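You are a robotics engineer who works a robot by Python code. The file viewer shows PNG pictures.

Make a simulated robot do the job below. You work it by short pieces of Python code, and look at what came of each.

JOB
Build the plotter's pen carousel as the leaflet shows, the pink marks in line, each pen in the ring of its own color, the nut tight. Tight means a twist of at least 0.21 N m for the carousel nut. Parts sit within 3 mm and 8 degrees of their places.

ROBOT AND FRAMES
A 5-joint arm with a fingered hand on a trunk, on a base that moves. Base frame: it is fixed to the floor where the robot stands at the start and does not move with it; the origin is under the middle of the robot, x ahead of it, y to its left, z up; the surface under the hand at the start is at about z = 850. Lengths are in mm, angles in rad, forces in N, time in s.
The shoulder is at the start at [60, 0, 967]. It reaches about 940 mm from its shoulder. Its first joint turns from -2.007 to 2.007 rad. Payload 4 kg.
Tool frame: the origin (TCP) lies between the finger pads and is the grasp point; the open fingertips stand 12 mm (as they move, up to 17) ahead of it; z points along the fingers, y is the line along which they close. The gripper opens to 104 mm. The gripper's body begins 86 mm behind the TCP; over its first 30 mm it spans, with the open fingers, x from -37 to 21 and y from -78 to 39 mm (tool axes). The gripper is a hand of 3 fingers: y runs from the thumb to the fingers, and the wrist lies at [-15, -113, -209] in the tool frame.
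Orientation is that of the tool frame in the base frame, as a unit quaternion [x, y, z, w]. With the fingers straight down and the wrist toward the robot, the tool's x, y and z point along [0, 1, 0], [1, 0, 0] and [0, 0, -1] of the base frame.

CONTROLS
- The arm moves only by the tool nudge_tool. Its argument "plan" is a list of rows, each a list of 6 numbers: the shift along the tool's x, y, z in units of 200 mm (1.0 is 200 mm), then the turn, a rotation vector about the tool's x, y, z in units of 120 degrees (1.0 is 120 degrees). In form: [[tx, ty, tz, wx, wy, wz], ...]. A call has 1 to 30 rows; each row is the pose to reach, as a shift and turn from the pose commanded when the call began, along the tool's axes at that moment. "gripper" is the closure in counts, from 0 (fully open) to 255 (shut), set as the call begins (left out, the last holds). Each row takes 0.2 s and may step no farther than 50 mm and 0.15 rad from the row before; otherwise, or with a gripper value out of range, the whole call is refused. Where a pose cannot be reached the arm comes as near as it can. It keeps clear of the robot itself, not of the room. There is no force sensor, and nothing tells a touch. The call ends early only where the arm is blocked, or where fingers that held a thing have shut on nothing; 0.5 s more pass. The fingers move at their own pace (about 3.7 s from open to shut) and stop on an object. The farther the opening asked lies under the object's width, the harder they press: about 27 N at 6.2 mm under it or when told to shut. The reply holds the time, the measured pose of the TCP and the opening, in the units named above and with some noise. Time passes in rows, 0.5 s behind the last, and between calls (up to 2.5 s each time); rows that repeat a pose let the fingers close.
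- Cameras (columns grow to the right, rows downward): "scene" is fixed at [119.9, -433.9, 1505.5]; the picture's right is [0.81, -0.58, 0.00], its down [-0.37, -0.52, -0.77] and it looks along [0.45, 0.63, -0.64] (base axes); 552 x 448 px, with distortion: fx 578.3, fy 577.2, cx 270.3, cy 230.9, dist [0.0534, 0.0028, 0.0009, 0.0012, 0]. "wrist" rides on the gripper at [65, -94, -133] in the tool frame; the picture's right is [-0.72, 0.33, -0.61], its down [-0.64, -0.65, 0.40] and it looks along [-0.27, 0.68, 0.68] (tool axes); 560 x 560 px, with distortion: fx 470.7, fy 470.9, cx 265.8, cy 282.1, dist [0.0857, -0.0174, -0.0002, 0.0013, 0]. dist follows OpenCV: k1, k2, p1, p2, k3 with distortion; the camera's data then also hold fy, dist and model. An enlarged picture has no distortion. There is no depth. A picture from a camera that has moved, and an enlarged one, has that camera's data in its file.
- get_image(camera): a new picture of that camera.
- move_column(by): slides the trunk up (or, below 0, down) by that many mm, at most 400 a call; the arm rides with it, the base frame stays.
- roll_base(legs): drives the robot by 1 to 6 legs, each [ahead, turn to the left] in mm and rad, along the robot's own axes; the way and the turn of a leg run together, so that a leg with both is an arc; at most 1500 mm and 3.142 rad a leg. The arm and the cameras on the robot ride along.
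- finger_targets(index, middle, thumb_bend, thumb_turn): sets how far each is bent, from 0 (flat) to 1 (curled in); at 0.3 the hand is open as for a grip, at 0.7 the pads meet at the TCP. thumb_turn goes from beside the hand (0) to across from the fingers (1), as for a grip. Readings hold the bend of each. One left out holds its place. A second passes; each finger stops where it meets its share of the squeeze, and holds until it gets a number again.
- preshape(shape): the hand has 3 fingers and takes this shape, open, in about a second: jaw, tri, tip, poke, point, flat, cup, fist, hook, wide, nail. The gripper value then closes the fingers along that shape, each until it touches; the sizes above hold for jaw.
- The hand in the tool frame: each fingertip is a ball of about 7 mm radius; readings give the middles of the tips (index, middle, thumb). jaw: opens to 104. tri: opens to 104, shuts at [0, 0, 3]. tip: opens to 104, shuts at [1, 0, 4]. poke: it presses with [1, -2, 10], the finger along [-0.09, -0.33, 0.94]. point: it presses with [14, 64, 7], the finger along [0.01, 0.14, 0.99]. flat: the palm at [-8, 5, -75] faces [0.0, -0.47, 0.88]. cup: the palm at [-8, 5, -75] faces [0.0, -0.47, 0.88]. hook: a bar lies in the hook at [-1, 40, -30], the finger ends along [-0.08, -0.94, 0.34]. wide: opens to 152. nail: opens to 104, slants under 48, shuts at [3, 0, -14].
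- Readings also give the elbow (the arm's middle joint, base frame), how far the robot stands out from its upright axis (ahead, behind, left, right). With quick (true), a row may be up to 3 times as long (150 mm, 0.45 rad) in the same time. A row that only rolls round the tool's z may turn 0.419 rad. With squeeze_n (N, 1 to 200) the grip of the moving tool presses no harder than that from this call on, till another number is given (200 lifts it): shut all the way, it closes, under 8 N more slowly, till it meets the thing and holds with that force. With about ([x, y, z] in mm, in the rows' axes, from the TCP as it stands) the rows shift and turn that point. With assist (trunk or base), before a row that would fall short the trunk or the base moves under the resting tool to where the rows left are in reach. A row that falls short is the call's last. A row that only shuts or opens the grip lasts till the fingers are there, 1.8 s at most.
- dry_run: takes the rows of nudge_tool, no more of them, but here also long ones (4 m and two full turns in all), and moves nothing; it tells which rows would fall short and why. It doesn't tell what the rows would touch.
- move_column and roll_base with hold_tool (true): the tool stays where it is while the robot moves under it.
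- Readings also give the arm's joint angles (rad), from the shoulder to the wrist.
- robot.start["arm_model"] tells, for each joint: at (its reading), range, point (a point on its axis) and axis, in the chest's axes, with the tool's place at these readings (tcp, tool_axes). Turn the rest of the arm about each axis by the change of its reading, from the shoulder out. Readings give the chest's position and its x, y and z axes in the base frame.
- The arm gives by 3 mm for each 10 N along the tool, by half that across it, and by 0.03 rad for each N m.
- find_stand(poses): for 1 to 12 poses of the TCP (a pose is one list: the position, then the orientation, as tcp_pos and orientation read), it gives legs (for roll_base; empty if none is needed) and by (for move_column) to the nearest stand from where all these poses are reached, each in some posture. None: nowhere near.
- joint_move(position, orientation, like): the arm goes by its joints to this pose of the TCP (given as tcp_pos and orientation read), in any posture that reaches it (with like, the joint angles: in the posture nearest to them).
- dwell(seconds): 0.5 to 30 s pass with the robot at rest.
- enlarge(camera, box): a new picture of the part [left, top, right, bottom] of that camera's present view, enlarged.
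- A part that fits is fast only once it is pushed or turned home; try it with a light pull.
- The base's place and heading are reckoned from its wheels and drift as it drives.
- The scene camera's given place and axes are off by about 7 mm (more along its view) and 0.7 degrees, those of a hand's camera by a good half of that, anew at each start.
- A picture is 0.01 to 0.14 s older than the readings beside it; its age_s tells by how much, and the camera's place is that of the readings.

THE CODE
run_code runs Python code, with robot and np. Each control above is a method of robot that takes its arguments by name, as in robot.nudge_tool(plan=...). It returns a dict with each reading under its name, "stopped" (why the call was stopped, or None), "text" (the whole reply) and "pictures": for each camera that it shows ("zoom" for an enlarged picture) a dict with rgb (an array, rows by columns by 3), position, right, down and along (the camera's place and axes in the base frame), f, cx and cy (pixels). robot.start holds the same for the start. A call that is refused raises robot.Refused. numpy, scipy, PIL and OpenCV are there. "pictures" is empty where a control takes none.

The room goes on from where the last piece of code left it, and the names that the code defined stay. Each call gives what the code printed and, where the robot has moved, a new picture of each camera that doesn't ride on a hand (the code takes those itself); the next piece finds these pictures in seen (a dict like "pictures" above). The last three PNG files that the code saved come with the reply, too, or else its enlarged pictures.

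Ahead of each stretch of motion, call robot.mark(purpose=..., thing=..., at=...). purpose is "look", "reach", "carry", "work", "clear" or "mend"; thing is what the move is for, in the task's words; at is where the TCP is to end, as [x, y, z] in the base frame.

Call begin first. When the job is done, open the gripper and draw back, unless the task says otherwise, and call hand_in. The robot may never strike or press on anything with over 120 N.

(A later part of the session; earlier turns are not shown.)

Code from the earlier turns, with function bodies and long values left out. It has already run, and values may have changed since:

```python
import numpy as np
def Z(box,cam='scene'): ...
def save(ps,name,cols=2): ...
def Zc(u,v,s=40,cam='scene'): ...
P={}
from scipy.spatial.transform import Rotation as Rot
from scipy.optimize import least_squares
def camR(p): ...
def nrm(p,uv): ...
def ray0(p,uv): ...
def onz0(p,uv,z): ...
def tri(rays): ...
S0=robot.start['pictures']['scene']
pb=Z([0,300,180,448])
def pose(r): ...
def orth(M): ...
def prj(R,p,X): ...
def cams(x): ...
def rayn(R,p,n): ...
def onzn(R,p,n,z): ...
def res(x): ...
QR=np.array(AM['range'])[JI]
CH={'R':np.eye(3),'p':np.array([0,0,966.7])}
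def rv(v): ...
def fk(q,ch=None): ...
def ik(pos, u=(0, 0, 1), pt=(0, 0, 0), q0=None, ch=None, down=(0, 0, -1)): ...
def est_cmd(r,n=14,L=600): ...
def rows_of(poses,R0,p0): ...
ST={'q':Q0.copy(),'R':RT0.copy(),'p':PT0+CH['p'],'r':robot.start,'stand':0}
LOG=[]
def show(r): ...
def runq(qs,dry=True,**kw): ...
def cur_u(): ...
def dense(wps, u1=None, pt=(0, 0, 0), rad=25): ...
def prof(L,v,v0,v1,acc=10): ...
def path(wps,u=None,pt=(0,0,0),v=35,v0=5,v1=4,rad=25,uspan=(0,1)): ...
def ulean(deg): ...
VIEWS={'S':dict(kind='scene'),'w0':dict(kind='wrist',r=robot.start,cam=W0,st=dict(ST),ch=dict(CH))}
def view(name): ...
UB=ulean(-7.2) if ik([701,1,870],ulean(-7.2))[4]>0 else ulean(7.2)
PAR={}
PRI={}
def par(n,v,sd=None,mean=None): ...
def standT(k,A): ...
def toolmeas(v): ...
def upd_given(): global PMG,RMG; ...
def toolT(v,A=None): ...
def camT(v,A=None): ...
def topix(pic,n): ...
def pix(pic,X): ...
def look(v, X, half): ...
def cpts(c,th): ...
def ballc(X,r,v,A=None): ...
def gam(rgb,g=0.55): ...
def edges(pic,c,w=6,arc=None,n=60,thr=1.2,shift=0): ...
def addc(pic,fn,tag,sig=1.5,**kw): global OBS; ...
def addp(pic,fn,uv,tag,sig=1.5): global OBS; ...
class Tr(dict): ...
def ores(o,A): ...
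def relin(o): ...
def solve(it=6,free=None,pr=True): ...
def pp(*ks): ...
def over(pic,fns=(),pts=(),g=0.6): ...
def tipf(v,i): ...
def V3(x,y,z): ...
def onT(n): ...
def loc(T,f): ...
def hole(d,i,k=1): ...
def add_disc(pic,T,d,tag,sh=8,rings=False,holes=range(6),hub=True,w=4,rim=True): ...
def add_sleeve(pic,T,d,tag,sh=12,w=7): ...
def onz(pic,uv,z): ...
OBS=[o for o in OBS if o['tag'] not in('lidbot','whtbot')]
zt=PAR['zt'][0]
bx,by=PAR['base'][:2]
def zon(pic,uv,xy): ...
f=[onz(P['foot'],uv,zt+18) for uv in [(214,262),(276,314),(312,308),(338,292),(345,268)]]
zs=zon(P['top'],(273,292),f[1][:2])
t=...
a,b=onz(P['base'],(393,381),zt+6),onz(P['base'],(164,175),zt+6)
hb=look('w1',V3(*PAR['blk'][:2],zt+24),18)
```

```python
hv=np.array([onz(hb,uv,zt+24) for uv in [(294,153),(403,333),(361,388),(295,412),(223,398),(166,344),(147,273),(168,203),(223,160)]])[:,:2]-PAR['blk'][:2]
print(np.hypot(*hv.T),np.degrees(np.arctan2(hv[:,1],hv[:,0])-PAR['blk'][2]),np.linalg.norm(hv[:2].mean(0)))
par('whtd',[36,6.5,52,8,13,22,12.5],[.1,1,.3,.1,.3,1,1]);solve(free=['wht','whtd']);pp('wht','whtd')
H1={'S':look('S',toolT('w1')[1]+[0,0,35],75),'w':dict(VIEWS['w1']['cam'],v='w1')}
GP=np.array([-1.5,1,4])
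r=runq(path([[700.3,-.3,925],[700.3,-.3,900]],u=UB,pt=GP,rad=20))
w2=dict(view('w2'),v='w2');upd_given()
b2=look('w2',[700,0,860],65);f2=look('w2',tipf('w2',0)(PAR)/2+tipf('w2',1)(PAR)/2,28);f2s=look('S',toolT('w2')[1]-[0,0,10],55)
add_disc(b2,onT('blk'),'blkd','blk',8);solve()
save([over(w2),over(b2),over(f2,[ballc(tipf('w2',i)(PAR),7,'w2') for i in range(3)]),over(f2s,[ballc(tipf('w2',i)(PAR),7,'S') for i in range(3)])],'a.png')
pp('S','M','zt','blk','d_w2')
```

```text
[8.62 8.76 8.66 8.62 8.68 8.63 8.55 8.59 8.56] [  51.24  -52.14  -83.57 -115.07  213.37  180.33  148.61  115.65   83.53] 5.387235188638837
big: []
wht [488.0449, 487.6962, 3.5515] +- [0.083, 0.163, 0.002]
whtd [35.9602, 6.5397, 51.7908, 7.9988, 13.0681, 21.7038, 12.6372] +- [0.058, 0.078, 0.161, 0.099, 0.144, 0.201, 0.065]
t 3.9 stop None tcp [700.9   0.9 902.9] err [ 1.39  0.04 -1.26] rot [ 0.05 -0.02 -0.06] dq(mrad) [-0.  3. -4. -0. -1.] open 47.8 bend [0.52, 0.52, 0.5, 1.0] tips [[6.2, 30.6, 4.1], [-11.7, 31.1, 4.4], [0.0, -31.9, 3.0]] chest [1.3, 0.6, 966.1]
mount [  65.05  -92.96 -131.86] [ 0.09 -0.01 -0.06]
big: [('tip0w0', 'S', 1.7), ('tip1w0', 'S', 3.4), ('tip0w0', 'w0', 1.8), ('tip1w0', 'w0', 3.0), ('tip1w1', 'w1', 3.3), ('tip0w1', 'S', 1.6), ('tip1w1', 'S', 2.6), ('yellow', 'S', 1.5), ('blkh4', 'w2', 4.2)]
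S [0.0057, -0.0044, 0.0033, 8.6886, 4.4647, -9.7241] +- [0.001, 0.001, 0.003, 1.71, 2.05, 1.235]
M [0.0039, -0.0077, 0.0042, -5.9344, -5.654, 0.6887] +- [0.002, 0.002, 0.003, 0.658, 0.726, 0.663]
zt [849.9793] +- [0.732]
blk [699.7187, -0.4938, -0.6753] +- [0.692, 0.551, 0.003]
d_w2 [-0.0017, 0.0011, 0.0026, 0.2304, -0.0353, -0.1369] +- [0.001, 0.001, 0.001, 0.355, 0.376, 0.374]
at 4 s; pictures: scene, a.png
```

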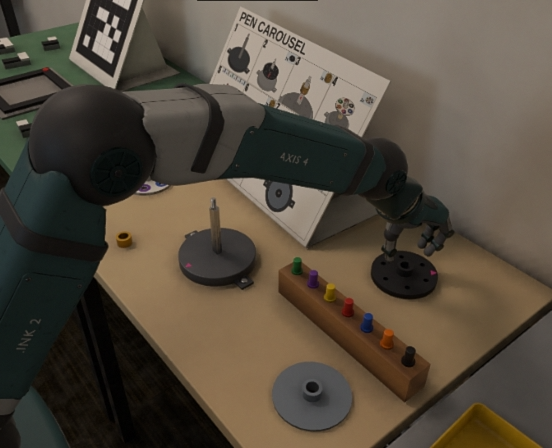

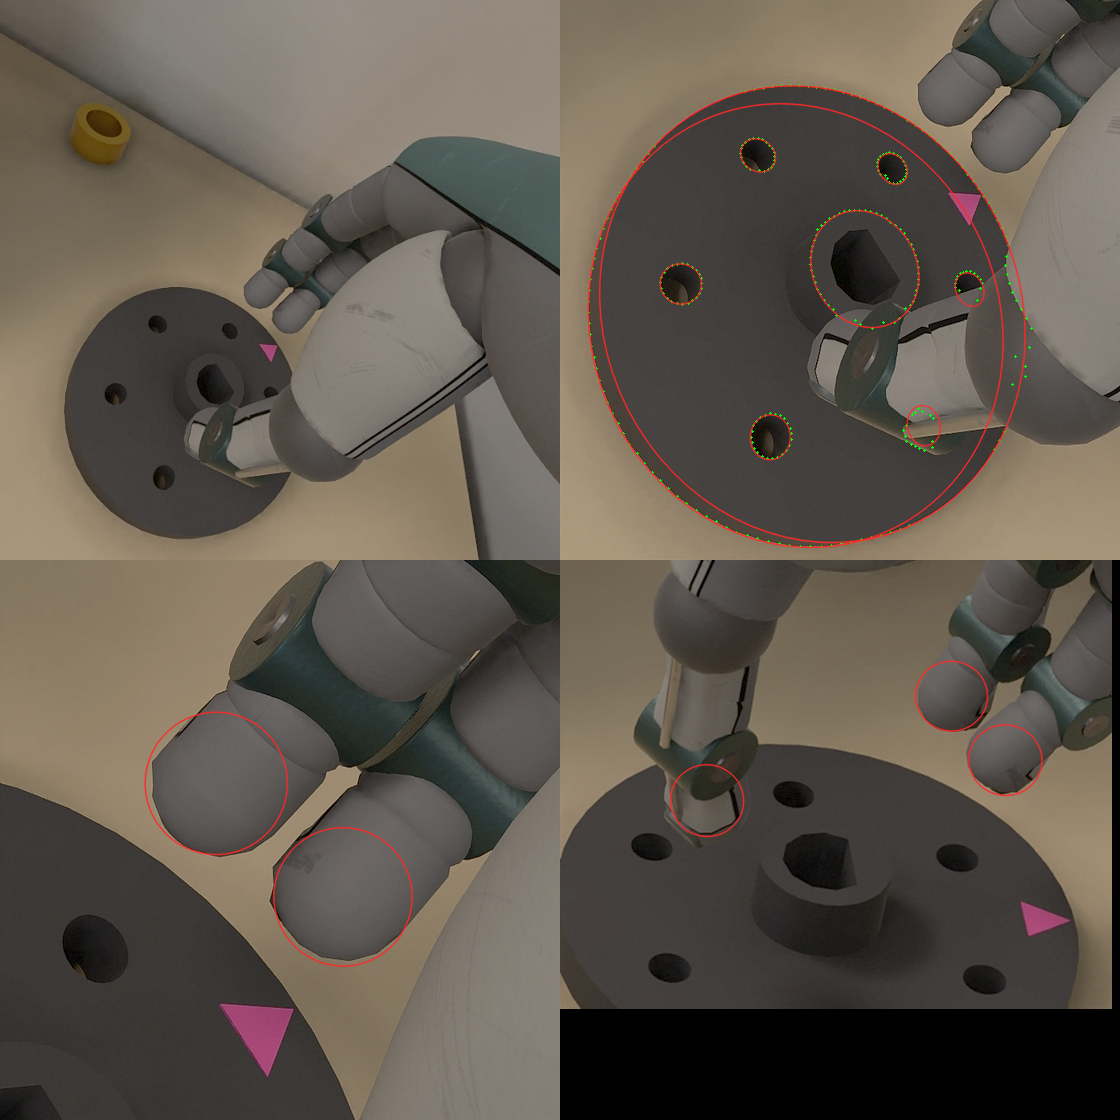

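```python
OBS=[o for o in OBS if not(o['v']=='w2' and o['tag'] in('blkh4','blkh5'))]
for v,pic,uvs in [('w2',f2,[(219,228),(341,331)]),('w2',f2s,[(391,137),(443,200)])]:
    for i in range(2): addp(pic,tipf(v,i),uvs[i],'tip%d%s'%(i,v),sig=3 if pic['v']=='S' else 6)
s22=look('w2',[812,89,858],35);add_sleeve(s22,onT('s2'),'s2d','s2',10);solve();pp('blk','zt','d_w2');print(toolT('w2')[1]-ST['p'])
qs=path([[699.2,-.5,870.2]],u=UB,pt=GP,v=12,v1=3)
r=runq(qs)
w3=dict(view('w3'),v='w3');upd_given()
b3=look('w3',[700,0,860],60);f3s=look('S',toolT('w3')[1]-[0,0,0],55)
add_disc(b3,onT('blk'),'blkd','blk',8,holes=[0,1,2,3],hub=False);solve()
print(toolT('w3')[1]-ST['p'],[tipf('w3',i)(PAR)-V3(*PAR['blk'][:2],PAR['zt'][0]+10) for i in range(3)])
save([over(b3),over(f3s)],'a.png')
```

```text
big: [('tip0w0', 'S', 2.1), ('tip1w0', 'S', 3.5), ('tip0w0', 'w0', 1.7), ('tip1w0', 'w0', 3.9), ('tip1w1', 'w1', 2.7), ('tip0w1', 'S', 1.9), ('tip1w1', 'S', 2.5), ('tip0w2', 'w2', 3.1), ('tip1w2', 'w2', 2.7)]
blk [700.1257, -0.259, -0.6746] +- [0.612, 0.529, 0.003]
zt [849.7728] +- [0.648]
d_w2 [0.0, -0.0002, 0.0005, 0.1795, 0.0761, -0.0482] +- [0.001, 0.001, 0.001, 0.352, 0.37, 0.367]
[ 1.21 -0.03 -0.93]
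t 5.2 stop None tcp [698.6   1.6 874.3] err [ 0.19  0.94 -0.06] rot [ 0.12 -0.11 -0.04] dq(mrad) [-0. -1.  2. -2. -1.] open 47.8 bend [0.52, 0.52, 0.5, 1.0] tips [[6.2, 30.6, 4.1], [-11.7, 31.1, 4.4], [0.0, -31.9, 3.0]] chest [1.2, 0.6, 966.1]
mount [  64.71  -94.01 -131.85] [ 0.1  -0.13 -0.11]
big: [('tip0w0', 'S', 2.0), ('tip1w0', 'S', 3.6), ('tip0w0', 'w0', 1.7), ('tip1w0', 'w0', 3.7), ('tip1w1', 'w1', 2.6), ('tip0w1', 'S', 2.0), ('tip1w1', 'S', 2.3), ('tip0w2', 'w2', 3.1), ('tip1w2', 'w2', 2.6), ('blkh0', 'w3', 4.1), ('blkh3', 'w3', 1.7), ('blktop', 'w3', 2.1)]
[-0.08  0.39 -0.04] [array([29.46,  1.82, 11.49]), array([ 26.55, -15.7 ,   8.51]), array([-33.01,   7.99,  11.42])]
at 5 s; pictures: scene, a.png
```

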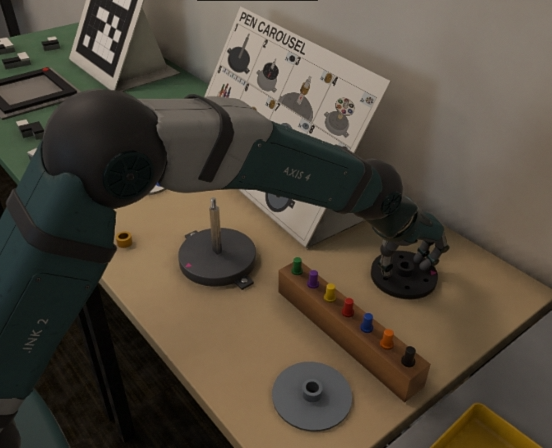

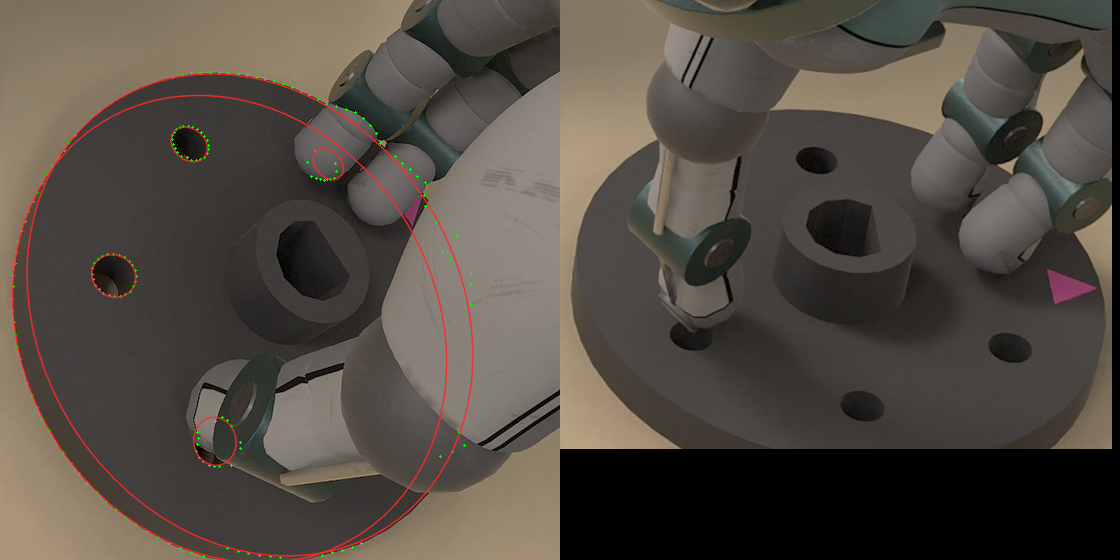

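```python
OBS=[o for o in OBS if not(o['v']=='w3' and o['tag'] in('blkh0','blkh3','blktop'))]
q=ik([699.8,-.5,869.0],UB,GP,ST['q'])
r=runq([q]*4,gripper=255,squeeze_n=15)
w4=dict(view('w4'),v='w4');upd_given()
b4=look('w4',[700,0,860],60);f4s=look('S',toolT('w4')[1]+[0,0,5],60)
save([over(b4,[loc(onT('blk'),hole('blkd',i)) for i in range(6)]),over(f4s,[loc(onT('blk'),hole('blkd',i)) for i in range(6)])],'a.png');print(r['text'])
```

```text
t 6.5 stop None tcp [698.2   0.6 872.5] err [-0.81 -0.06 -0.66] rot [-0.2  -0.08 -0.04] dq(mrad) [-0. -2.  4. -3. -1.] open 28.5 bend [0.62, 0.63, 0.57, 1.0] tips [[6.0, 18.1, 3.6], [-10.4, 17.1, 3.0], [0.2, -25.0, 3.1]] chest [1.2, 0.6, 966.1]
mount [  64.33  -92.95 -133.62] [ 0.16  0.06 -0.1 ]
clock: 6.5
tcp_pos: [698.2, 0.6, 872.5]
orientation: [0.772, 0.632, 0.048, -0.038]
opening: 28.5
shape: jaw
bend: [0.62, 0.63, 0.57, 1.0]
fingertips: [[6.0, 18.1, 3.6], [-10.4, 17.1, 3.0], [0.2, -25.0, 3.1]]
joint angles: [0.033, 0.524, 0.0, 1.628, 0.0, 0.332, 0.206]
elbow: [263.2, -6.6, 1244.0]
joints allow a turn about the tool's z of: [0.0, 0.0]
trunk travel left (down, up): [-480.0, 510.0]
robot x, y, heading: [-0.6, 1.2, -0.004]
stands out: [752.0, 286.0, 326.0, 326.0]
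chest position: [1.2, 0.6, 966.1]
chest axes: [[1.0, 0.0, 0.0], [0.0, 1.0, -0.0001], [0.0, 0.0001, 1.0]]
at 7 s; pictures: scene, a.png
```

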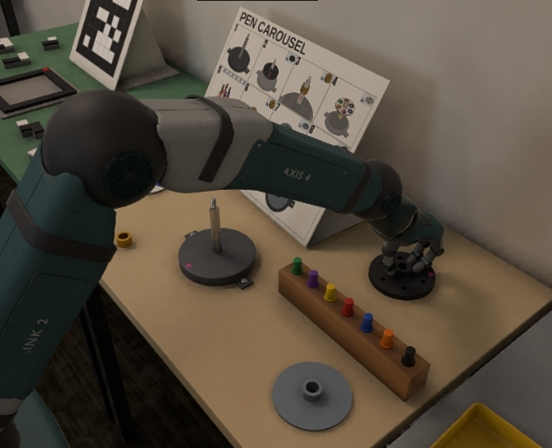

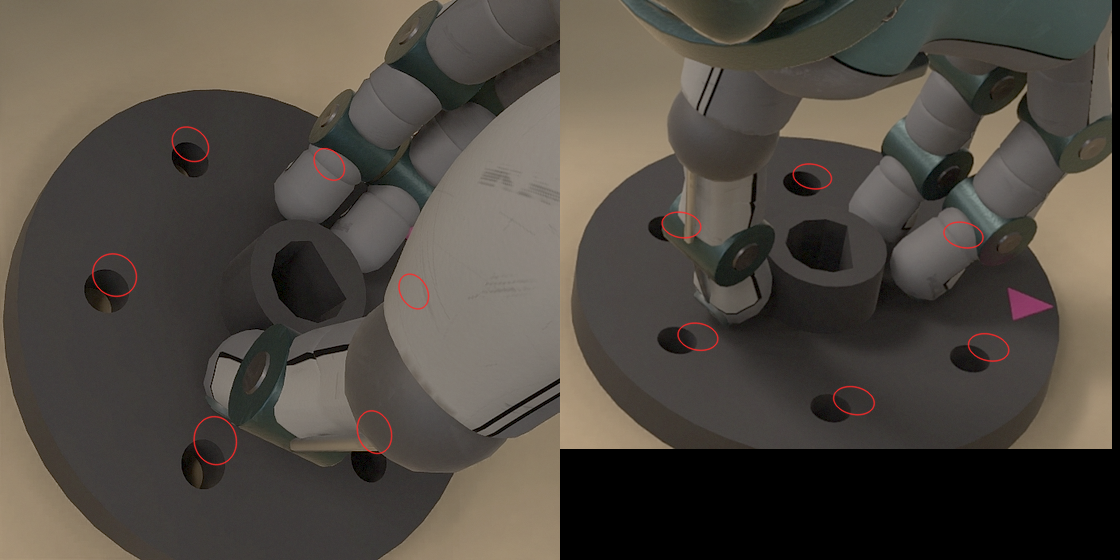

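```python
robot.mark(purpose='carry',thing='black disc',at=[478,208,892])
def column(by):
    r=robot.move_column(by=by);CH['p']=CH['p']+[0,0,by];ST['r']=r
    R,p,e=est_cmd(r);print('cmd shift',p-ST['p']-[0,0,by],np.degrees(Rot.from_matrix(R@ST['R'].T).as_rotvec()),e)
    ST['R']=R;ST['p']=p;show(r);LOG.append((dict(ST),dict(CH)));return r
r=column(100);print(r['text'])
w5=dict(view('w5'),v='w5');upd_given()
def inhand(n,v):
    def T(A):
        R,p=toolT(v,A);return R@rv(A[n][:3])@HR[n],p+R@A[n][3:]
    return T
HR={}
def newhand(n,v,Rw,pw):
    R,p=toolT(v);HR[n]=R.T@Rw;par(n,np.r_[0,0,0,R.T@(pw-p)],[.1]*3+[6]*3)
Rw,pw=onT('blk')(PAR);newhand('hb','w4',Rw,pw+[-5,1,0])
b5=look('w5',inhand('hb','w5')(PAR)[1]+[0,0,10],62);s5=look('S',toolT('w5')[1]+[0,0,-5],65)
for sh in (12,3):
    add_disc(b5,inhand('hb','w5'),'blkd','hb5',sh,holes=[1,2,3]);add_disc(s5,inhand('hb','w5'),'blkd','hb5',sh,holes=[1,3,4,5]);solve(free=['hb'],pr=False)
solve();pp('hb','S','M');print(inhand('hb','w5')(PAR))
tr=Z([0,150,250,448]);tr['v']='S'
save([over(b5),over(s5),over(tr)],'a.png',3)
```

```text
cmd shift [ 0.16  0.33 -0.34] [ 0.   -0.01  0.01] 0.42491703311130585
t 8.4 stop None tcp [700.3   1.  971.4] err [ 1.12  0.01 -1.42] rot [-0.03  0.07  0.05] dq(mrad) [-0.  1. -1. -2. -1.] open 0.0 bend [0.7, 0.71, 0.69, 1.0] tips [[5.8, 3.2, 4.0], [-11.5, 2.7, 4.0], [0.1, -9.1, 3.8]] chest [-0.1, 0.9, 1066.8]
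clock: 8.4
tcp_pos: [700.3, 1.0, 971.4]
orientation: [0.772, 0.633, 0.048, -0.04]
opening: 0.0
shape: jaw
bend: [0.7, 0.71, 0.69, 1.0]
fingertips: [[5.8, 3.2, 4.0], [-11.5, 2.7, 4.0], [0.1, -9.1, 3.8]]
joint angles: [0.033, 0.527, 0.0, 1.623, 0.0, 0.333, 0.206]
elbow: [260.9, -7.4, 1338.9]
trunk travel left (down, up): [-580.0, 410.0]
robot x, y, heading: [-0.6, 1.2, -0.004]
stands out: [742.0, 286.0, 326.0, 326.0]
chest position: [-0.1, 0.9, 1066.8]
chest axes: [[1.0, 0.0, 0.0], [0.0, 1.0, -0.0001], [0.0, 0.0001, 1.0]]
mount [  65.1   -94.52 -131.11] [-0.   -0.03  0.04]
few hb5h1 w5
few hb5h2 w5
few hb5h3 S
few hb5h4 S
few hb5h5 S
few hb5h1 w5
few hb5h2 w5
few hb5h3 w5
few hb5bot w5
few hb5h3 S
few hb5h4 S
few hb5h5 S
few hb5bot S
big: [('tip0w0', 'S', 1.8), ('tip1w0', 'S', 3.9), ('tip0w0', 'w0', 2.2), ('tip1w0', 'w0', 4.2), ('tip1w1', 'w1', 2.5), ('tip0w1', 'S', 2.4), ('tip1w1', 'S', 2.3), ('tip0w2', 'w2', 3.2), ('tip1w2', 'w2', 2.5), ('hb5top', 'w5', 3.7), ('hb5hub', 'w5', 2.2), ('hb5top', 'S', 2.4), ('hb5hub', 'S', 1.9)]
hb [0.0166, 0.0166, -0.066, -2.1546, -0.9058, 26.3047] +- [0.004, 0.003, 0.007, 0.462, 0.61, 0.66]
S [0.0065, -0.0046, 0.0021, 9.1459, 5.2495, -10.6221] +- [0.001, 0.001, 0.003, 1.653, 1.99, 1.194]
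M [0.0011, -0.0057, 0.0052, -6.0883, -6.0471, 1.0378] +- [0.001, 0.001, 0.003, 0.593, 0.606, 0.573]
(array([[ 0.82,  0.57,  0.  ],
       [-0.57,  0.82, -0.02],
       [-0.02,  0.01,  1.  ]]), array([698.24,   3.06, 945.06]))
at 8 s; pictures: scene, a.png
```

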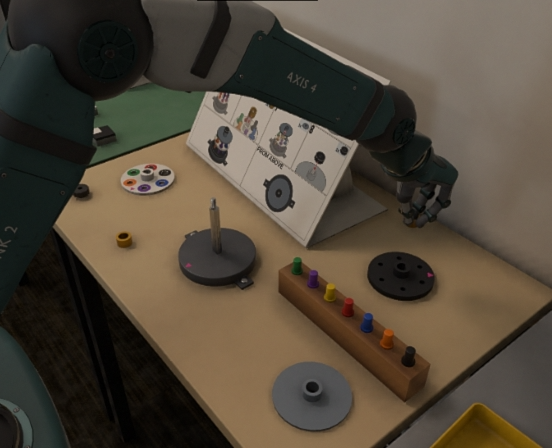

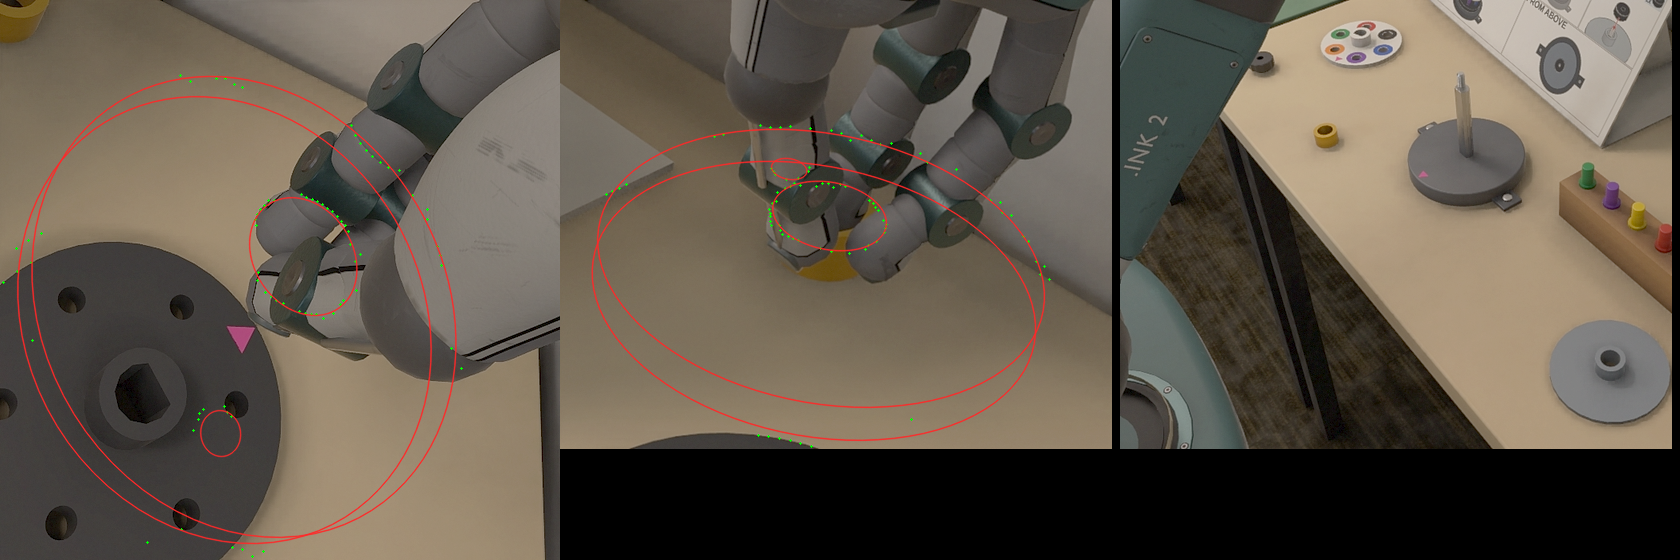

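```python
OBS=[o for o in OBS if not o['tag'].startswith('hb5')];solve(pr=False)
b5.pop('marks');s5.pop('marks')
par('blk2',PAR['blk']+[-5,1,0],[10,10,.3]);par('blk4',PAR['blk']+[-5,1,0],[10,10,.3])
b5t=look('w5',[695,0,860],60);s5t=look('S',[695,0,860],65)
for sh in (12,3):
    add_disc(b5t,onT('blk2'),'blkd','blk2',sh);add_disc(s5t,onT('blk2'),'blkd','blk2',sh)
    add_disc(b4,onT('blk4'),'blkd','blk4',sh,holes=[1,2,3],rim=False);add_disc(f4s,onT('blk4'),'blkd','blk4',sh,holes=[1,3,4,5],rim=False)
    solve(pr=False)
pp('blk','blk4','blk2','zt','d_w4','d_w5')
print(toolT('w4')[1]-VIEWS['w4']['st']['p'],toolT('w5')[1]-ST['p'])
for i in range(3):
    d=tipf('w4',i)(PAR)-V3(*PAR['blk4'][:2],PAR['zt'][0]+10);print(d,np.hypot(*d[:2]))
H5={'S':look('S',toolT('w5')[1]+[0,0,35],75),'w':w5}
for p_ in(b4,f4s):p_.pop('marks')
save([over(b4,[ballc(tipf('w4',i)(PAR),7,'w4') for i in range(3)]),over(f4s,[ballc(tipf('w4',i)(PAR),7,'S') for i in range(3)]),over(b5,[ballc(tipf('w5',i)(PAR),7,'w5') for i in range(3)]),over(H5['S'],[ballc(tipf('w5',i)(PAR),7,'S') for i in range(3)])],'a.png')
print(b4['age_s'],f4s['age_s'])
```

```text
blk [700.1777, -0.2492, -0.6753] +- [0.546, 0.462, 0.003]
blk4 [695.469, 0.1269, -0.7121] +- [0.548, 0.465, 0.004]
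blk2 [693.4342, 0.4421, -0.7167] +- [0.547, 0.465, 0.003]
zt [850.1477] +- [0.578]
d_w4 [0.0001, -0.0001, -0.0001, 0.1733, 0.4747, -0.0939] +- [0.001, 0.001, 0.001, 0.265, 0.254, 0.312]
d_w5 [0.0002, 0.0, -0.0001, -0.0071, 0.0111, -0.3727] +- [0.001, 0.001, 0.001, 0.259, 0.264, 0.272]
[-0.43  0.15 -0.02] [ 0.46  0.09 -1.74]
[22.07  3.46 10.43] 22.34302753221594
[ 17.99 -12.4    8.54] 21.85282986737068
[-21.28   6.18   9.91] 22.153949008844023
0.094 0.089
at 8 s; pictures: a.png
```

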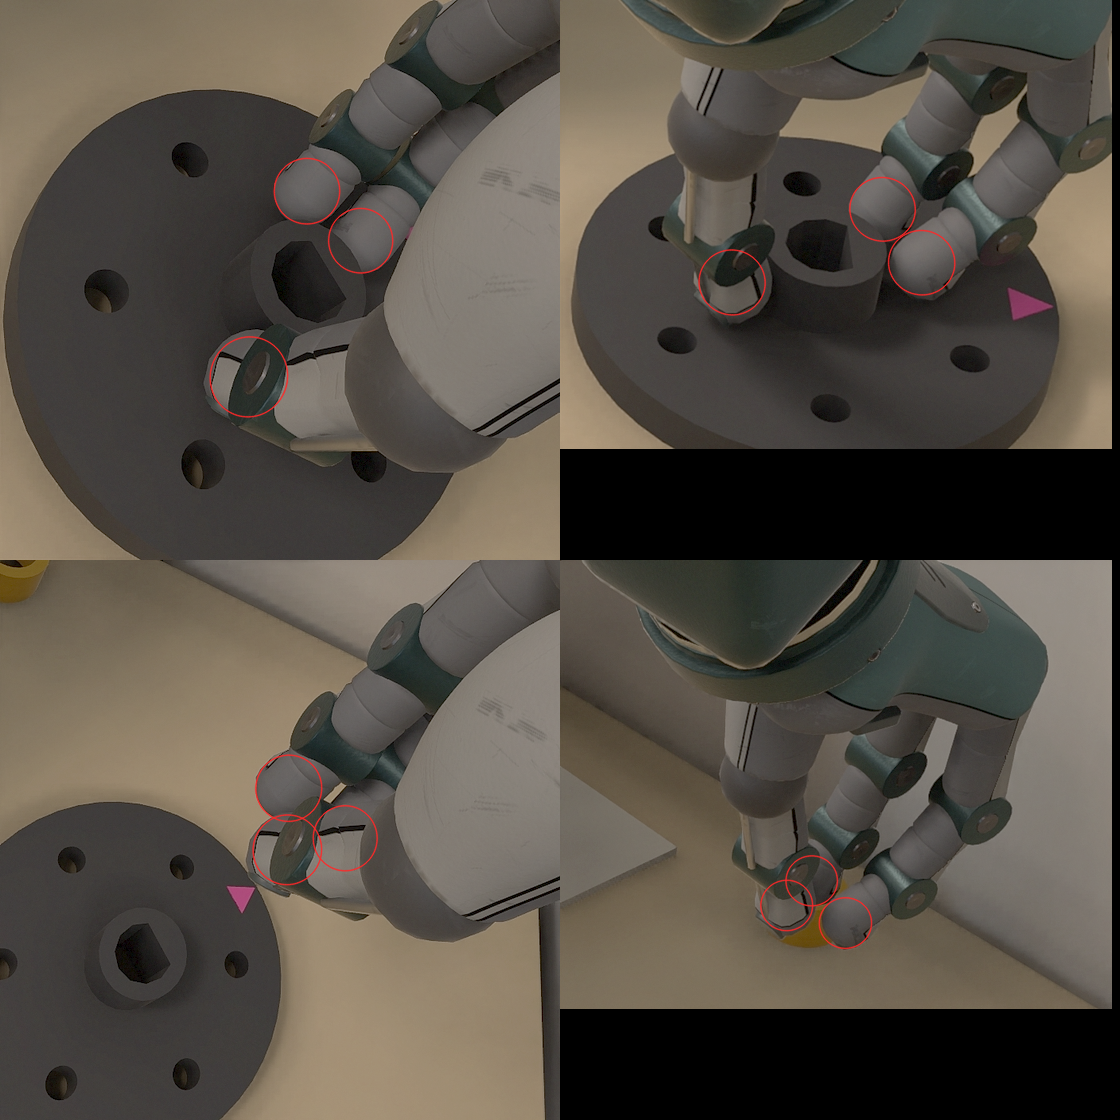

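```python
robot.mark(purpose='mend',thing='black disc',at=[693,1,873])
GP=np.array([-1.5,0,4]);x,y=PAR['blk2'][:2]
r=runq(path([[x,y,930],[x,y,869.9]],u=UB,pt=GP,v=12,v0=4,v1=2),gripper=168)
w6=dict(view('w6'),v='w6');upd_given()
b6=look('w6',[x,y,860],60);add_disc(b6,onT('blk2'),'blkd','blk2',8,holes=[1,2],rim=False);solve(pr=False)
D=[tipf('w6',i)(PAR)-V3(*PAR['blk2'][:2],PAR['zt'][0]+10) for i in range(3)];print(toolT('w6')[1]-ST['p'],D)
dz=8.3-D[1][2]
q=ik([x,y,869.9+dz],UB,GP,ST['q'])
r=runq([q]*8,gripper=255,squeeze_n=20)
w7=dict(view('w7'),v='w7');upd_given()
b7=look('w7',[x,y,860],60);s7=look('S',toolT('w7')[1]+[0,0,-5],62)
Rw,pw=onT('blk2')(PAR);newhand('hb','w7',Rw,pw)
for sh in (12,3):
    add_disc(b7,inhand('hb','w7'),'blkd','hb7',sh,holes=[1,2,3],rim=False);add_disc(s7,inhand('hb','w7'),'blkd','hb7',sh,holes=[1,3,4,5]);solve(free=['hb','d_w7'],pr=False)
pp('hb');print(inhand('hb','w7')(PAR))
for i in range(3):
    R,p=inhand('hb','w7')(PAR);d=R.T@(tipf('w7',i)(PAR)-p);print(d,np.hypot(*d[:2]))
save([over(b7),over(s7)],'a.png')
```

```text
t 10.6 stop None tcp [693.3   0.8 875.1] err [-0.33 -0.61  1.04] rot [-0.04 -0.1  -0.  ] dq(mrad) [ 0. -5.  0.  2. -1.] open 35.2 bend [0.57, 0.56, 0.57, 1.0] tips [[5.9, 24.7, 4.2], [-11.4, 25.0, 4.4], [-0.5, -25.7, 2.2]] chest [0.0, 0.9, 1066.8]
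mount [  65.39  -93.76 -131.83] [0.02 0.03 0.09]
[ 0.23 -0.33  1.44] [array([25.96,  2.13, 12.35]), array([ 23.01, -14.77,   9.53]), array([-24.7,   5.5,  13.2])]
t 12.2 stop None tcp [693.8   1.6 873.7] err [0.17 0.19 0.87] rot [-0.04 -0.1  -0.  ] dq(mrad) [ 0. -3.  2. -0. -1.] open 19.0 bend [0.63, 0.64, 0.62, 1.0] tips [[6.2, 16.0, 3.5], [-11.9, 15.5, 2.7], [0.2, -17.3, 1.6]] chest [0.0, 0.9, 1066.8]
mount [  65.9   -92.21 -132.57] [-0.01  0.03 -0.01]
hb [-0.0032, -0.0001, 0.0398, -4.2217, 1.0358, 23.2581] +- [0.003, 0.003, 0.002, 0.103, 0.178, 0.259]
(array([[ 0.73,  0.69,  0.  ],
       [-0.69,  0.73, -0.  ],
       [-0.  , -0.  ,  1.  ]]), array([694.88,  -0.07, 849.82]))
[ 8.36 14.59 21.22] 16.81291389864376
[17.63 -0.93 19.28] 17.651156102612664
[-16.5   -8.35  21.97] 18.493125392932633
at 12 s; pictures: scene, a.png
```

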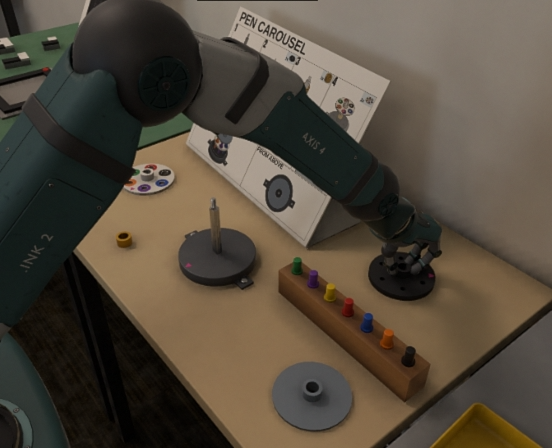

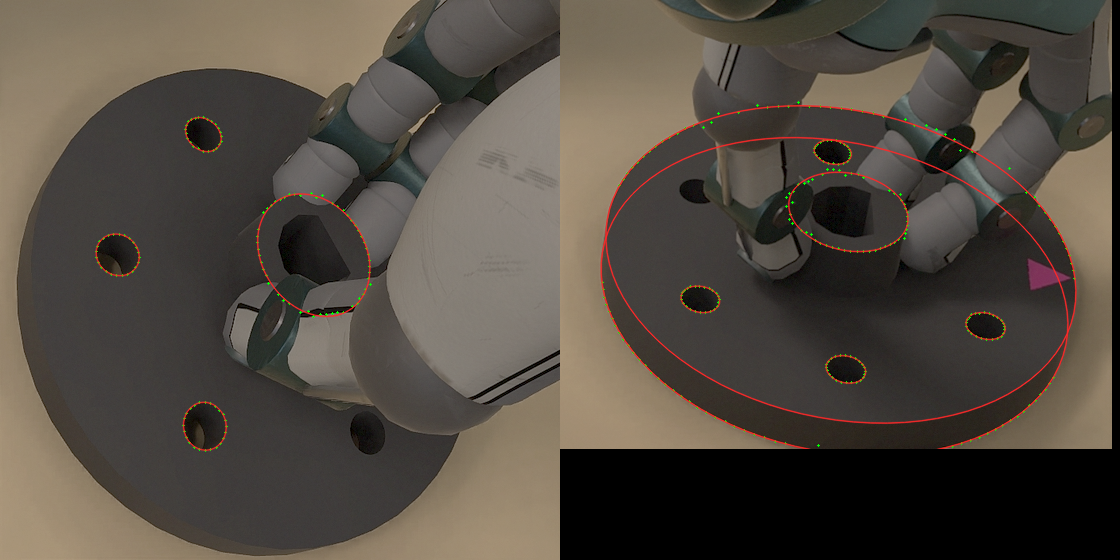

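```python
robot.mark(purpose='carry',thing='black disc',at=[478,208,892])
r=runq(path([[x,y,900]],u=UB,pt=GP,v=8,v0=2,v1=6))
w8=dict(view('w8'),v='w8');upd_given()
def rehand(new,old): HR[new]=HR[old];par(new,PAR[old],[.1]*3+[6]*3)
def meas_disc(v,new,old,d='blkd',hw=(1,2,3),hs=(1,3,4,5),rings=False,full=False):
    rehand(new,old);T=inhand(new,v);R,p=T(PAR);c=p+R[:,2]*10
    a=look(v,c,62);b=look('S',c,62)
    for sh in (12,3):
        add_disc(a,T,d,new,sh,holes=hw,rim=False,rings=rings)
        if hs: add_disc(b,T,d,new,sh,holes=hs,rings=rings)
        solve(free=[new,'d_'+v]+(['stand%d'%ST['stand']] if full else []),pr=False)
    if full: solve(pr=False)
    pp(new);R,p=T(PAR);print('part',p,'axis(deg)',np.degrees(R[:2,2]),'yaw',np.degrees(np.arctan2(R[1,0],R[0,0]))%360)
    print('tips',[(lambda d:(round(float(np.hypot(*d[:2])),1),round(float(d[2]),1)))(R.T@(tipf(v,i)(PAR)-p)) for i in range(3)])
    return [over(a),over(b)]
save(meas_disc('w8','hb8','hb'),'a.png')
```

```text
t 13.7 stop None tcp [694.    1.3 903.1] err [ 0.37 -0.11 -1.06] rot [-0.04 -0.1  -0.01] dq(mrad) [-2. -0.  2. -1. -1.] open 18.9 bend [0.63, 0.64, 0.62, 1.0] tips [[6.2, 16.0, 3.5], [-11.9, 15.5, 2.7], [-0.6, -15.5, 2.3]] chest [0.1, 0.9, 1066.8]
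mount [  65.84  -93.02 -132.58] [0.05 0.14 0.  ]
hb8 [0.0137, -0.0137, 0.0449, -4.4144, 0.7478, 23.1624] +- [0.003, 0.003, 0.002, 0.105, 0.182, 0.269]
part [694.4   -0.11 879.71] axis(deg) [1.27 0.48] yaw 316.47878322022007
tips [(16.7, 21.5), (17.6, 19.3), (16.7, 20.8)]
at 14 s; pictures: scene, a.png
```

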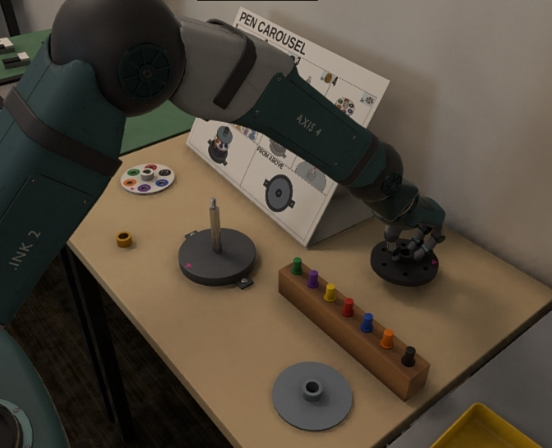

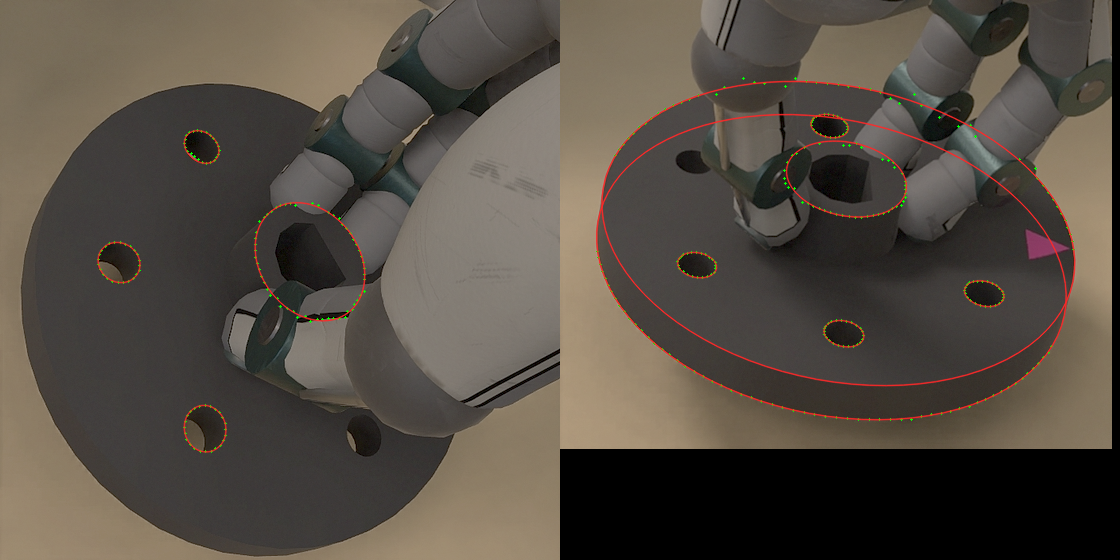

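```python
def hpose(n): return rv(PAR[n][:3])@HR[n],PAR[n][3:].copy()
def chest(x,y,h,z=None): return {'R':rv([0,0,h]),'p':V3(x,y,CH['p'][2] if z is None else z)}
def yaw_of(R): return np.degrees(np.arctan2(R[1,0],R[0,0]))%360
for z in (880,900,920,940,960):
    fl=np.array([onz(tr,(u-1120,v),z)[:2] for u,v in [(1124,370),(1160,382),(1185,410),(1195,445)]])
    print(z,'flange r',np.hypot(fl[:,0]-60,fl[:,1]),'chest',[onz(tr,(u-1120,v),z)[:2].round().tolist() for u,v in [(1122,259),(1150,280),(1190,325),(1220,380),(1247,447)]],[onz(dict(pb,v='S'),uv,z-100)[:2].round().tolist() for uv in [(3,194),(40,208),(90,250),(140,313),(217,447)]])
print('table',[onz(S0,uv,850).round().tolist() for uv in [(28,190),(235,447),(552,295),(378,447)]],'leg',[onz(dict(pb,v='S'),uv,0).round().tolist() for uv in [(378,430),(412,418)]])
print('leaflet',[onz(S0,uv,850).round().tolist() for uv in [(186,146),(307,247)]],PAR['Xleaf'],PAR['Xplate'])
Rh,ph=hpose('hb8');u=-Rh[:,2];print(u)
POST=V3(*PAR['base'][:2]+[.6,.2],975.7);print(POST)
for sx,sy in [(60,0),(60,-100),(60,-140),(90,-100),(100,-110),(120,-80),(80,-130)]:
    ch=chest(sx-60,sy,0);q=ik(POST,u,ph,[-.5,.6,1.2,1.8,-2.9],ch)
    qa=ik([488,488,872],(0,0,1),(-3,0,4),[-.8,.6,1.2,.5,0],ch);qb=ik(POST,(0,0,1),(-3,0,4),[-.5,.6,1.2,.5,0],ch)
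    q2=ik([812,89,860],(0,0,1),(-3,0,4),[-.2,.6,1.2,.5,0],ch)
    print(sx,sy,q,yaw_of(fk(q,ch)[0]@Rh),'white',203.5+yaw_of(fk(qb,ch)[0])-yaw_of(fk(qa,ch)[0]),'s2',q2)
```

```text
880 flange r [133.41 114.91  90.52  68.46] chest [[130.0, 255.0], [144.0, 214.0], [157.0, 142.0], [159.0, 72.0], [155.0, 2.0]] [[123.0, 267.0], [135.0, 247.0], [147.0, 207.0], [155.0, 158.0], [159.0, 70.0]]
900 flange r [116.5  100.7   80.66  64.4 ] chest [[130.0, 233.0], [143.0, 193.0], [156.0, 123.0], [158.0, 56.0], [154.0, -12.0]] [[123.0, 247.0], [135.0, 228.0], [147.0, 190.0], [154.0, 142.0], [158.0, 56.0]]
920 flange r [100.    87.57  72.98  63.61] chest [[130.0, 211.0], [143.0, 172.0], [155.0, 105.0], [157.0, 40.0], [153.0, -26.0]] [[123.0, 228.0], [135.0, 209.0], [146.0, 172.0], [154.0, 125.0], [158.0, 42.0]]
940 flange r [84.19 76.06 68.22 66.2 ] chest [[130.0, 189.0], [142.0, 151.0], [154.0, 86.0], [156.0, 23.0], [152.0, -40.0]] [[123.0, 208.0], [135.0, 190.0], [146.0, 154.0], [153.0, 109.0], [157.0, 28.0]]
960 flange r [69.51 67.   67.   71.81] chest [[130.0, 166.0], [142.0, 130.0], [153.0, 68.0], [155.0, 7.0], [152.0, -54.0]] [[123.0, 189.0], [134.0, 172.0], [145.0, 136.0], [152.0, 92.0], [156.0, 15.0]]
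table [[287.0, 592.0, 850.0], [317.0, -94.0, 850.0], [855.0, -161.0, 850.0], [457.0, -193.0, 850.0]] leg [[321.0, 544.0, 0.0], [352.0, 537.0, 0.0]]
leaflet [[616.0, 562.0, 850.0], [619.0, 146.0, 850.0]] [ 747.89  151.4  1089.12] [805.73 141.93 852.34]
[-0.14 -0.02  0.99]
[477.91 207.8  975.7 ]
60 0 [-0.51  0.71  1.25  1.86 -2.92] 166.73047058208837 white 180.77847913123557 s2 [-0.1   1.05  1.01  0.44 -0.  ]
IK short [477.91 207.8  975.7 ] [-0.61 -0.45 -0.48  0.81  0.68  0.  ] [-0.68  0.9   0.91  2.01 -2.92]
60 -100 [-0.68  0.9   0.91  2.01 -2.92] 176.41048525515268 white 185.54480244177742 s2 [-0.23  1.12  0.86  0.51 -0.  ]
IK short [477.91 207.8  975.7 ] [-6.54 -5.44 -4.89  8.25  7.94  0.22] [-0.73  0.94  0.84  2.01 -2.92]
60 -140 [-0.73  0.94  0.84  2.01 -2.92] 179.78585834850048 white 187.1849850199912 s2 [-0.28  1.18  0.76  0.56 -0.  ]
90 -100 [-0.71  0.81  1.08  1.94 -2.92] 178.57334612844753 white 185.60509207771528 s2 [-0.24  1.01  1.09  0.4  -0.  ]
100 -110 [-0.74  0.8   1.09  1.93 -2.92] 180.21072843198442 white 186.11134524287797 s2 [-0.26  0.98  1.13  0.38 -0.  ]
120 -80 [-0.72  0.68  1.29  1.85 -2.92] 179.1368375060286 white 184.7614985302457 s2 [-0.22  0.9   1.29  0.3  -0.  ]
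IK short [477.91 207.8  975.7 ] [-1.25 -1.06 -1.02  1.64  1.59  0.01] [-0.74  0.9   0.9   2.01 -2.92]
80 -130 [-0.74  0.9   0.9   2.01 -2.92] 180.3636688685082 white 186.8736344247716 s2 [-0.27  1.07  0.96  0.47 -0.  ]
at 14 s; pictures: none, as the robot has not moved
```

```python
def ikr(pos,roll,u,pt,q0,ch=None):
    # given roll: tool point at pos, u as near to vertical as it gets
    u=np.array(u,float);pt=np.array(pt,float)
    def f(x):
        R,p=fk(np.r_[x,roll],ch);rad=(ch or CH)['R']@V3(np.cos(x[0]),-np.sin(x[0]),0);return np.r_[p+R@pt-pos,300*(R@u)@rad]
    s=least_squares(f,np.clip(q0[:4],QR[:4,0]+1e-4,QR[:4,1]-1e-4),bounds=(QR[:4,0],QR[:4,1]),xtol=1e-12,ftol=1e-12)
    if s.cost>1e-3:print('short',s.fun)
    return np.r_[s.x,roll]
def resample(Q,dl=45,da=0.146,ease=True):
    Q=np.array(Q);T=[fk(q) for q in Q]
    c=np.r_[0,np.cumsum([max(np.linalg.norm(a[1]-b[1])/dl,Rot.from_matrix(a[0].T@b[0]).magnitude()/da) for a,b in zip(T[:-1],T[1:])])]
    n=int(np.ceil(c[-1]));t=np.arange(1,n+1)/n*c[-1]
    return [np.array([np.interp(s,c,Q[:,k]) for k in range(5)]) for s in t]
def flip(wps,roll1,u,pt,span=(0,1),rad=80,u1=None):
    o,s=dense(wps,pt=pt,rad=rad);q=ST['q'];r0=q[4];Q=[q];u=np.array(u,float);u1=u if u1 is None else np.array(u1,float)
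    for f in np.linspace(0,1,80)[1:]:
        g=np.clip((f-span[0])/(span[1]-span[0]),0,1)
        q=ikr(np.array([np.interp(f*s[-1],s,o[:,k]) for k in range(3)]),r0+(roll1-r0)*g,u*(1-g)+u1*g,pt,q);Q.append(q)
    return resample(Q)
r=column(100)
ST['R'],ST['p']=fk(ST['q'])
chf=chest(30,-148,0)
qf=ik(POST+[0,0,35],u,ph,[-.7,.8,1.1,1.8,-2.9],chf);print(qf,yaw_of(fk(qf,chf)[0]@Rh))
Rf,pf=fk(qf);end=pf+Rf@ph
qs=flip([[560,10,1015],[500,200,1030],end],qf[4],u,ph)
print(len(qs))
for q in qs:
    R,p=fk(q);print(q,p.round(),(p+R@[65,-94,-133]).round(),round(np.degrees(np.arccos(-(R@u)[2]))))
print(robot.dry_run(plan=rows_of([fk(q) for q in qs[:30]],ST['R'],ST['p']))['text'])
```

```text
cmd shift [-0.07  0.07 -0.53] [0.01 0.   0.01] 0.3729281945738092
t 15.4 stop None tcp [ 694.3    1.7 1003.1] err [ 0.74  0.22 -0.52] rot [ 0.03 -0.04  0.15] dq(mrad) [-2.  3.  0. -3. -1.] open 19.1 bend [0.64, 0.64, 0.62, 1.0] tips [[7.6, 15.9, 4.3], [-12.1, 16.0, 3.4], [-0.9, -16.1, 2.0]] chest [0.2, 0.2, 1167.6]
[-0.78  0.99  0.92  1.91 -2.92] 182.52379308550294
29
[0.02 0.56 1.78 0.13 0.08] [ 674.    5. 1009.] [ 581.   71. 1142.] 5
[ 0.01  0.51  1.84  0.13 -0.06] [ 653.    8. 1014.] [ 555.   74. 1143.] 10
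[-0.    0.47  1.89  0.15 -0.19] [ 633.   11. 1018.] [ 530.   75. 1145.] 14
[-0.02  0.42  1.93  0.18 -0.31] [ 614.   15. 1023.] [ 507.   76. 1148.] 19
[-0.04  0.39  1.96  0.23 -0.44] [ 596.   21. 1027.] [ 487.   77. 1152.] 23
[-0.07  0.36  1.98  0.28 -0.55] [ 580.   29. 1030.] [ 469.   80. 1156.] 26
[-0.1   0.34  1.98  0.34 -0.66] [ 566.   39. 1033.] [ 455.   83. 1161.] 29
[-0.13  0.33  1.98  0.41 -0.76] [ 555.   51. 1035.] [ 445.   88. 1167.] 31
[-0.17  0.34  1.96  0.49 -0.86] [ 546.   64. 1037.] [ 439.   93. 1173.] 34
[-0.2   0.35  1.92  0.57 -0.95] [ 539.   78. 1038.] [ 436.   99. 1179.] 35
[-0.24  0.37  1.88  0.65 -1.04] [ 534.   92. 1039.] [ 437.  106. 1185.] 37
[-0.27  0.4   1.84  0.74 -1.14] [ 529.  105. 1040.] [ 440.  113. 1191.] 38
[-0.31  0.43  1.78  0.83 -1.23] [ 524.  118. 1041.] [ 444.  121. 1198.] 39
[-0.34  0.46  1.73  0.92 -1.32] [ 520.  132. 1043.] [ 450.  129. 1204.] 39
[-0.38  0.5   1.67  1.02 -1.41] [ 515.  145. 1044.] [ 458.  139. 1209.] 39
[-0.41  0.54  1.62  1.11 -1.5 ] [ 511.  158. 1045.] [ 466.  149. 1214.] 38
[-0.44  0.57  1.56  1.2  -1.59] [ 506.  171. 1045.] [ 475.  160. 1218.] 38
[-0.47  0.61  1.5   1.29 -1.69] [ 502.  185. 1046.] [ 484.  173. 1220.] 36
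[-0.5   0.65  1.45  1.37 -1.78] [ 497.  198. 1047.] [ 494.  186. 1221.] 35
[-0.54  0.69  1.39  1.45 -1.88] [ 492.  212. 1047.] [ 503.  201. 1221.] 33
[-0.57  0.73  1.33  1.52 -1.99] [ 488.  227. 1047.] [ 512.  217. 1220.] 30
[-0.6   0.77  1.28  1.59 -2.09] [ 483.  242. 1046.] [ 521.  233. 1217.] 28
[-0.63  0.8   1.23  1.66 -2.2 ] [ 478.  257. 1045.] [ 529.  251. 1213.] 24
[-0.66  0.84  1.18  1.71 -2.31] [ 474.  272. 1044.] [ 536.  269. 1208.] 21
[-0.68  0.87  1.13  1.76 -2.43] [ 469.  288. 1043.] [ 542.  289. 1202.] 17
[-0.71  0.9   1.08  1.81 -2.55] [ 464.  305. 1041.] [ 547.  309. 1195.] 13
[-0.74  0.93  1.02  1.85 -2.67] [ 459.  321. 1039.] [ 551.  329. 1188.] 9
[-0.76  0.96  0.97  1.88 -2.79] [ 454.  338. 1037.] [ 554.  351. 1180.] 4
[-0.78  0.99  0.92  1.91 -2.92] [ 450.  356. 1034.] [ 556.  373. 1173.] 0
would fall short: row 23, 24, 25, 26, 27, 28, 29 (row 23: the arm can't take that pose from this posture; short by 18.0 mm and 6.109 rad; another posture of the arm reaches the last pose; with assist the robot looks for a place from which the rows are in reach)
fingertips at the last pose, as now bent (base frame): [[441.0, 341.0, 1031.0], [430.0, 356.0, 1029.0], [462.0, 366.0, 1031.0]]
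at 15 s; pictures: scene
```

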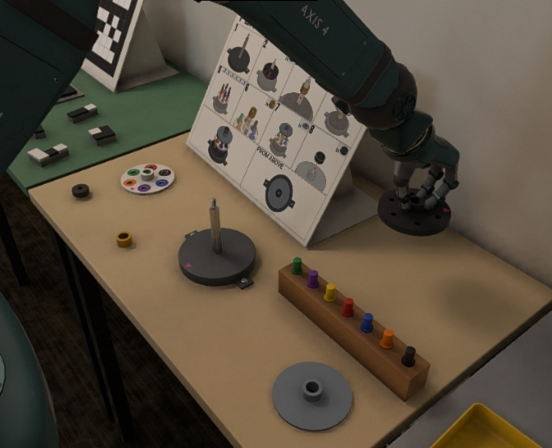

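```python
def rows_of(poses,R0,p0):
    out=[];prev=np.zeros(3)
    for R,p in poses:
        v=Rot.from_matrix(R0.T@R).as_rotvec();a=np.linalg.norm(v)
        if a>1e-6:
            v2=v*(a-2*np.pi)/a
            if np.linalg.norm(v2-prev)<np.linalg.norm(v-prev):v=v2
        prev=v;out.append([float(t) for t in np.r_[R0.T@(p-p0)/200,v/np.radians(120)]])
    return out
qs=flip([[560,10,1020],[500,200,1042],end],qf[4],u,ph);print(len(qs))
r=runq(qs);print(r['stands out'])
w9=dict(view('w9'),v='w9');upd_given()
ims=meas_disc('w9','hb9','hb8',hs=())
c=Z([60,0,300,195]);c['v']='S'
save([over(w9)]+ims+[over(c,pts=[camT('w9')[1]])],'a.png')
```

```text
29
t 21.7 stop None tcp [ 450.5  356.4 1031.2] err [ 0.89  0.85 -3.03] rot [ 0.03 -0.09  0.01] dq(mrad) [-2. -1.  7. -8. -0.] open 18.3 bend [0.64, 0.64, 0.62, 1.0] tips [[7.6, 15.9, 4.3], [-10.6, 15.2, 4.0], [0.5, -17.7, 1.8]] chest [0.1, 0.2, 1167.6]
[586.0, 286.0, 524.0, 326.0]
mount [  66.14  -94.75 -133.83] [ 0.08 -0.01  0.05]
hb9 [0.0083, 0.0276, 0.028, -3.1078, 0.517, 23.2148] +- [0.007, 0.008, 0.004, 0.151, 0.312, 0.369]
part [ 450.19  355.77 1009.07] axis(deg) [-1.03  2.16] yaw 183.4802742377096
tips [(17.5, 20.3), (17.2, 18.4), (18.6, 21.4)]
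at 22 s; pictures: scene, a.png
```

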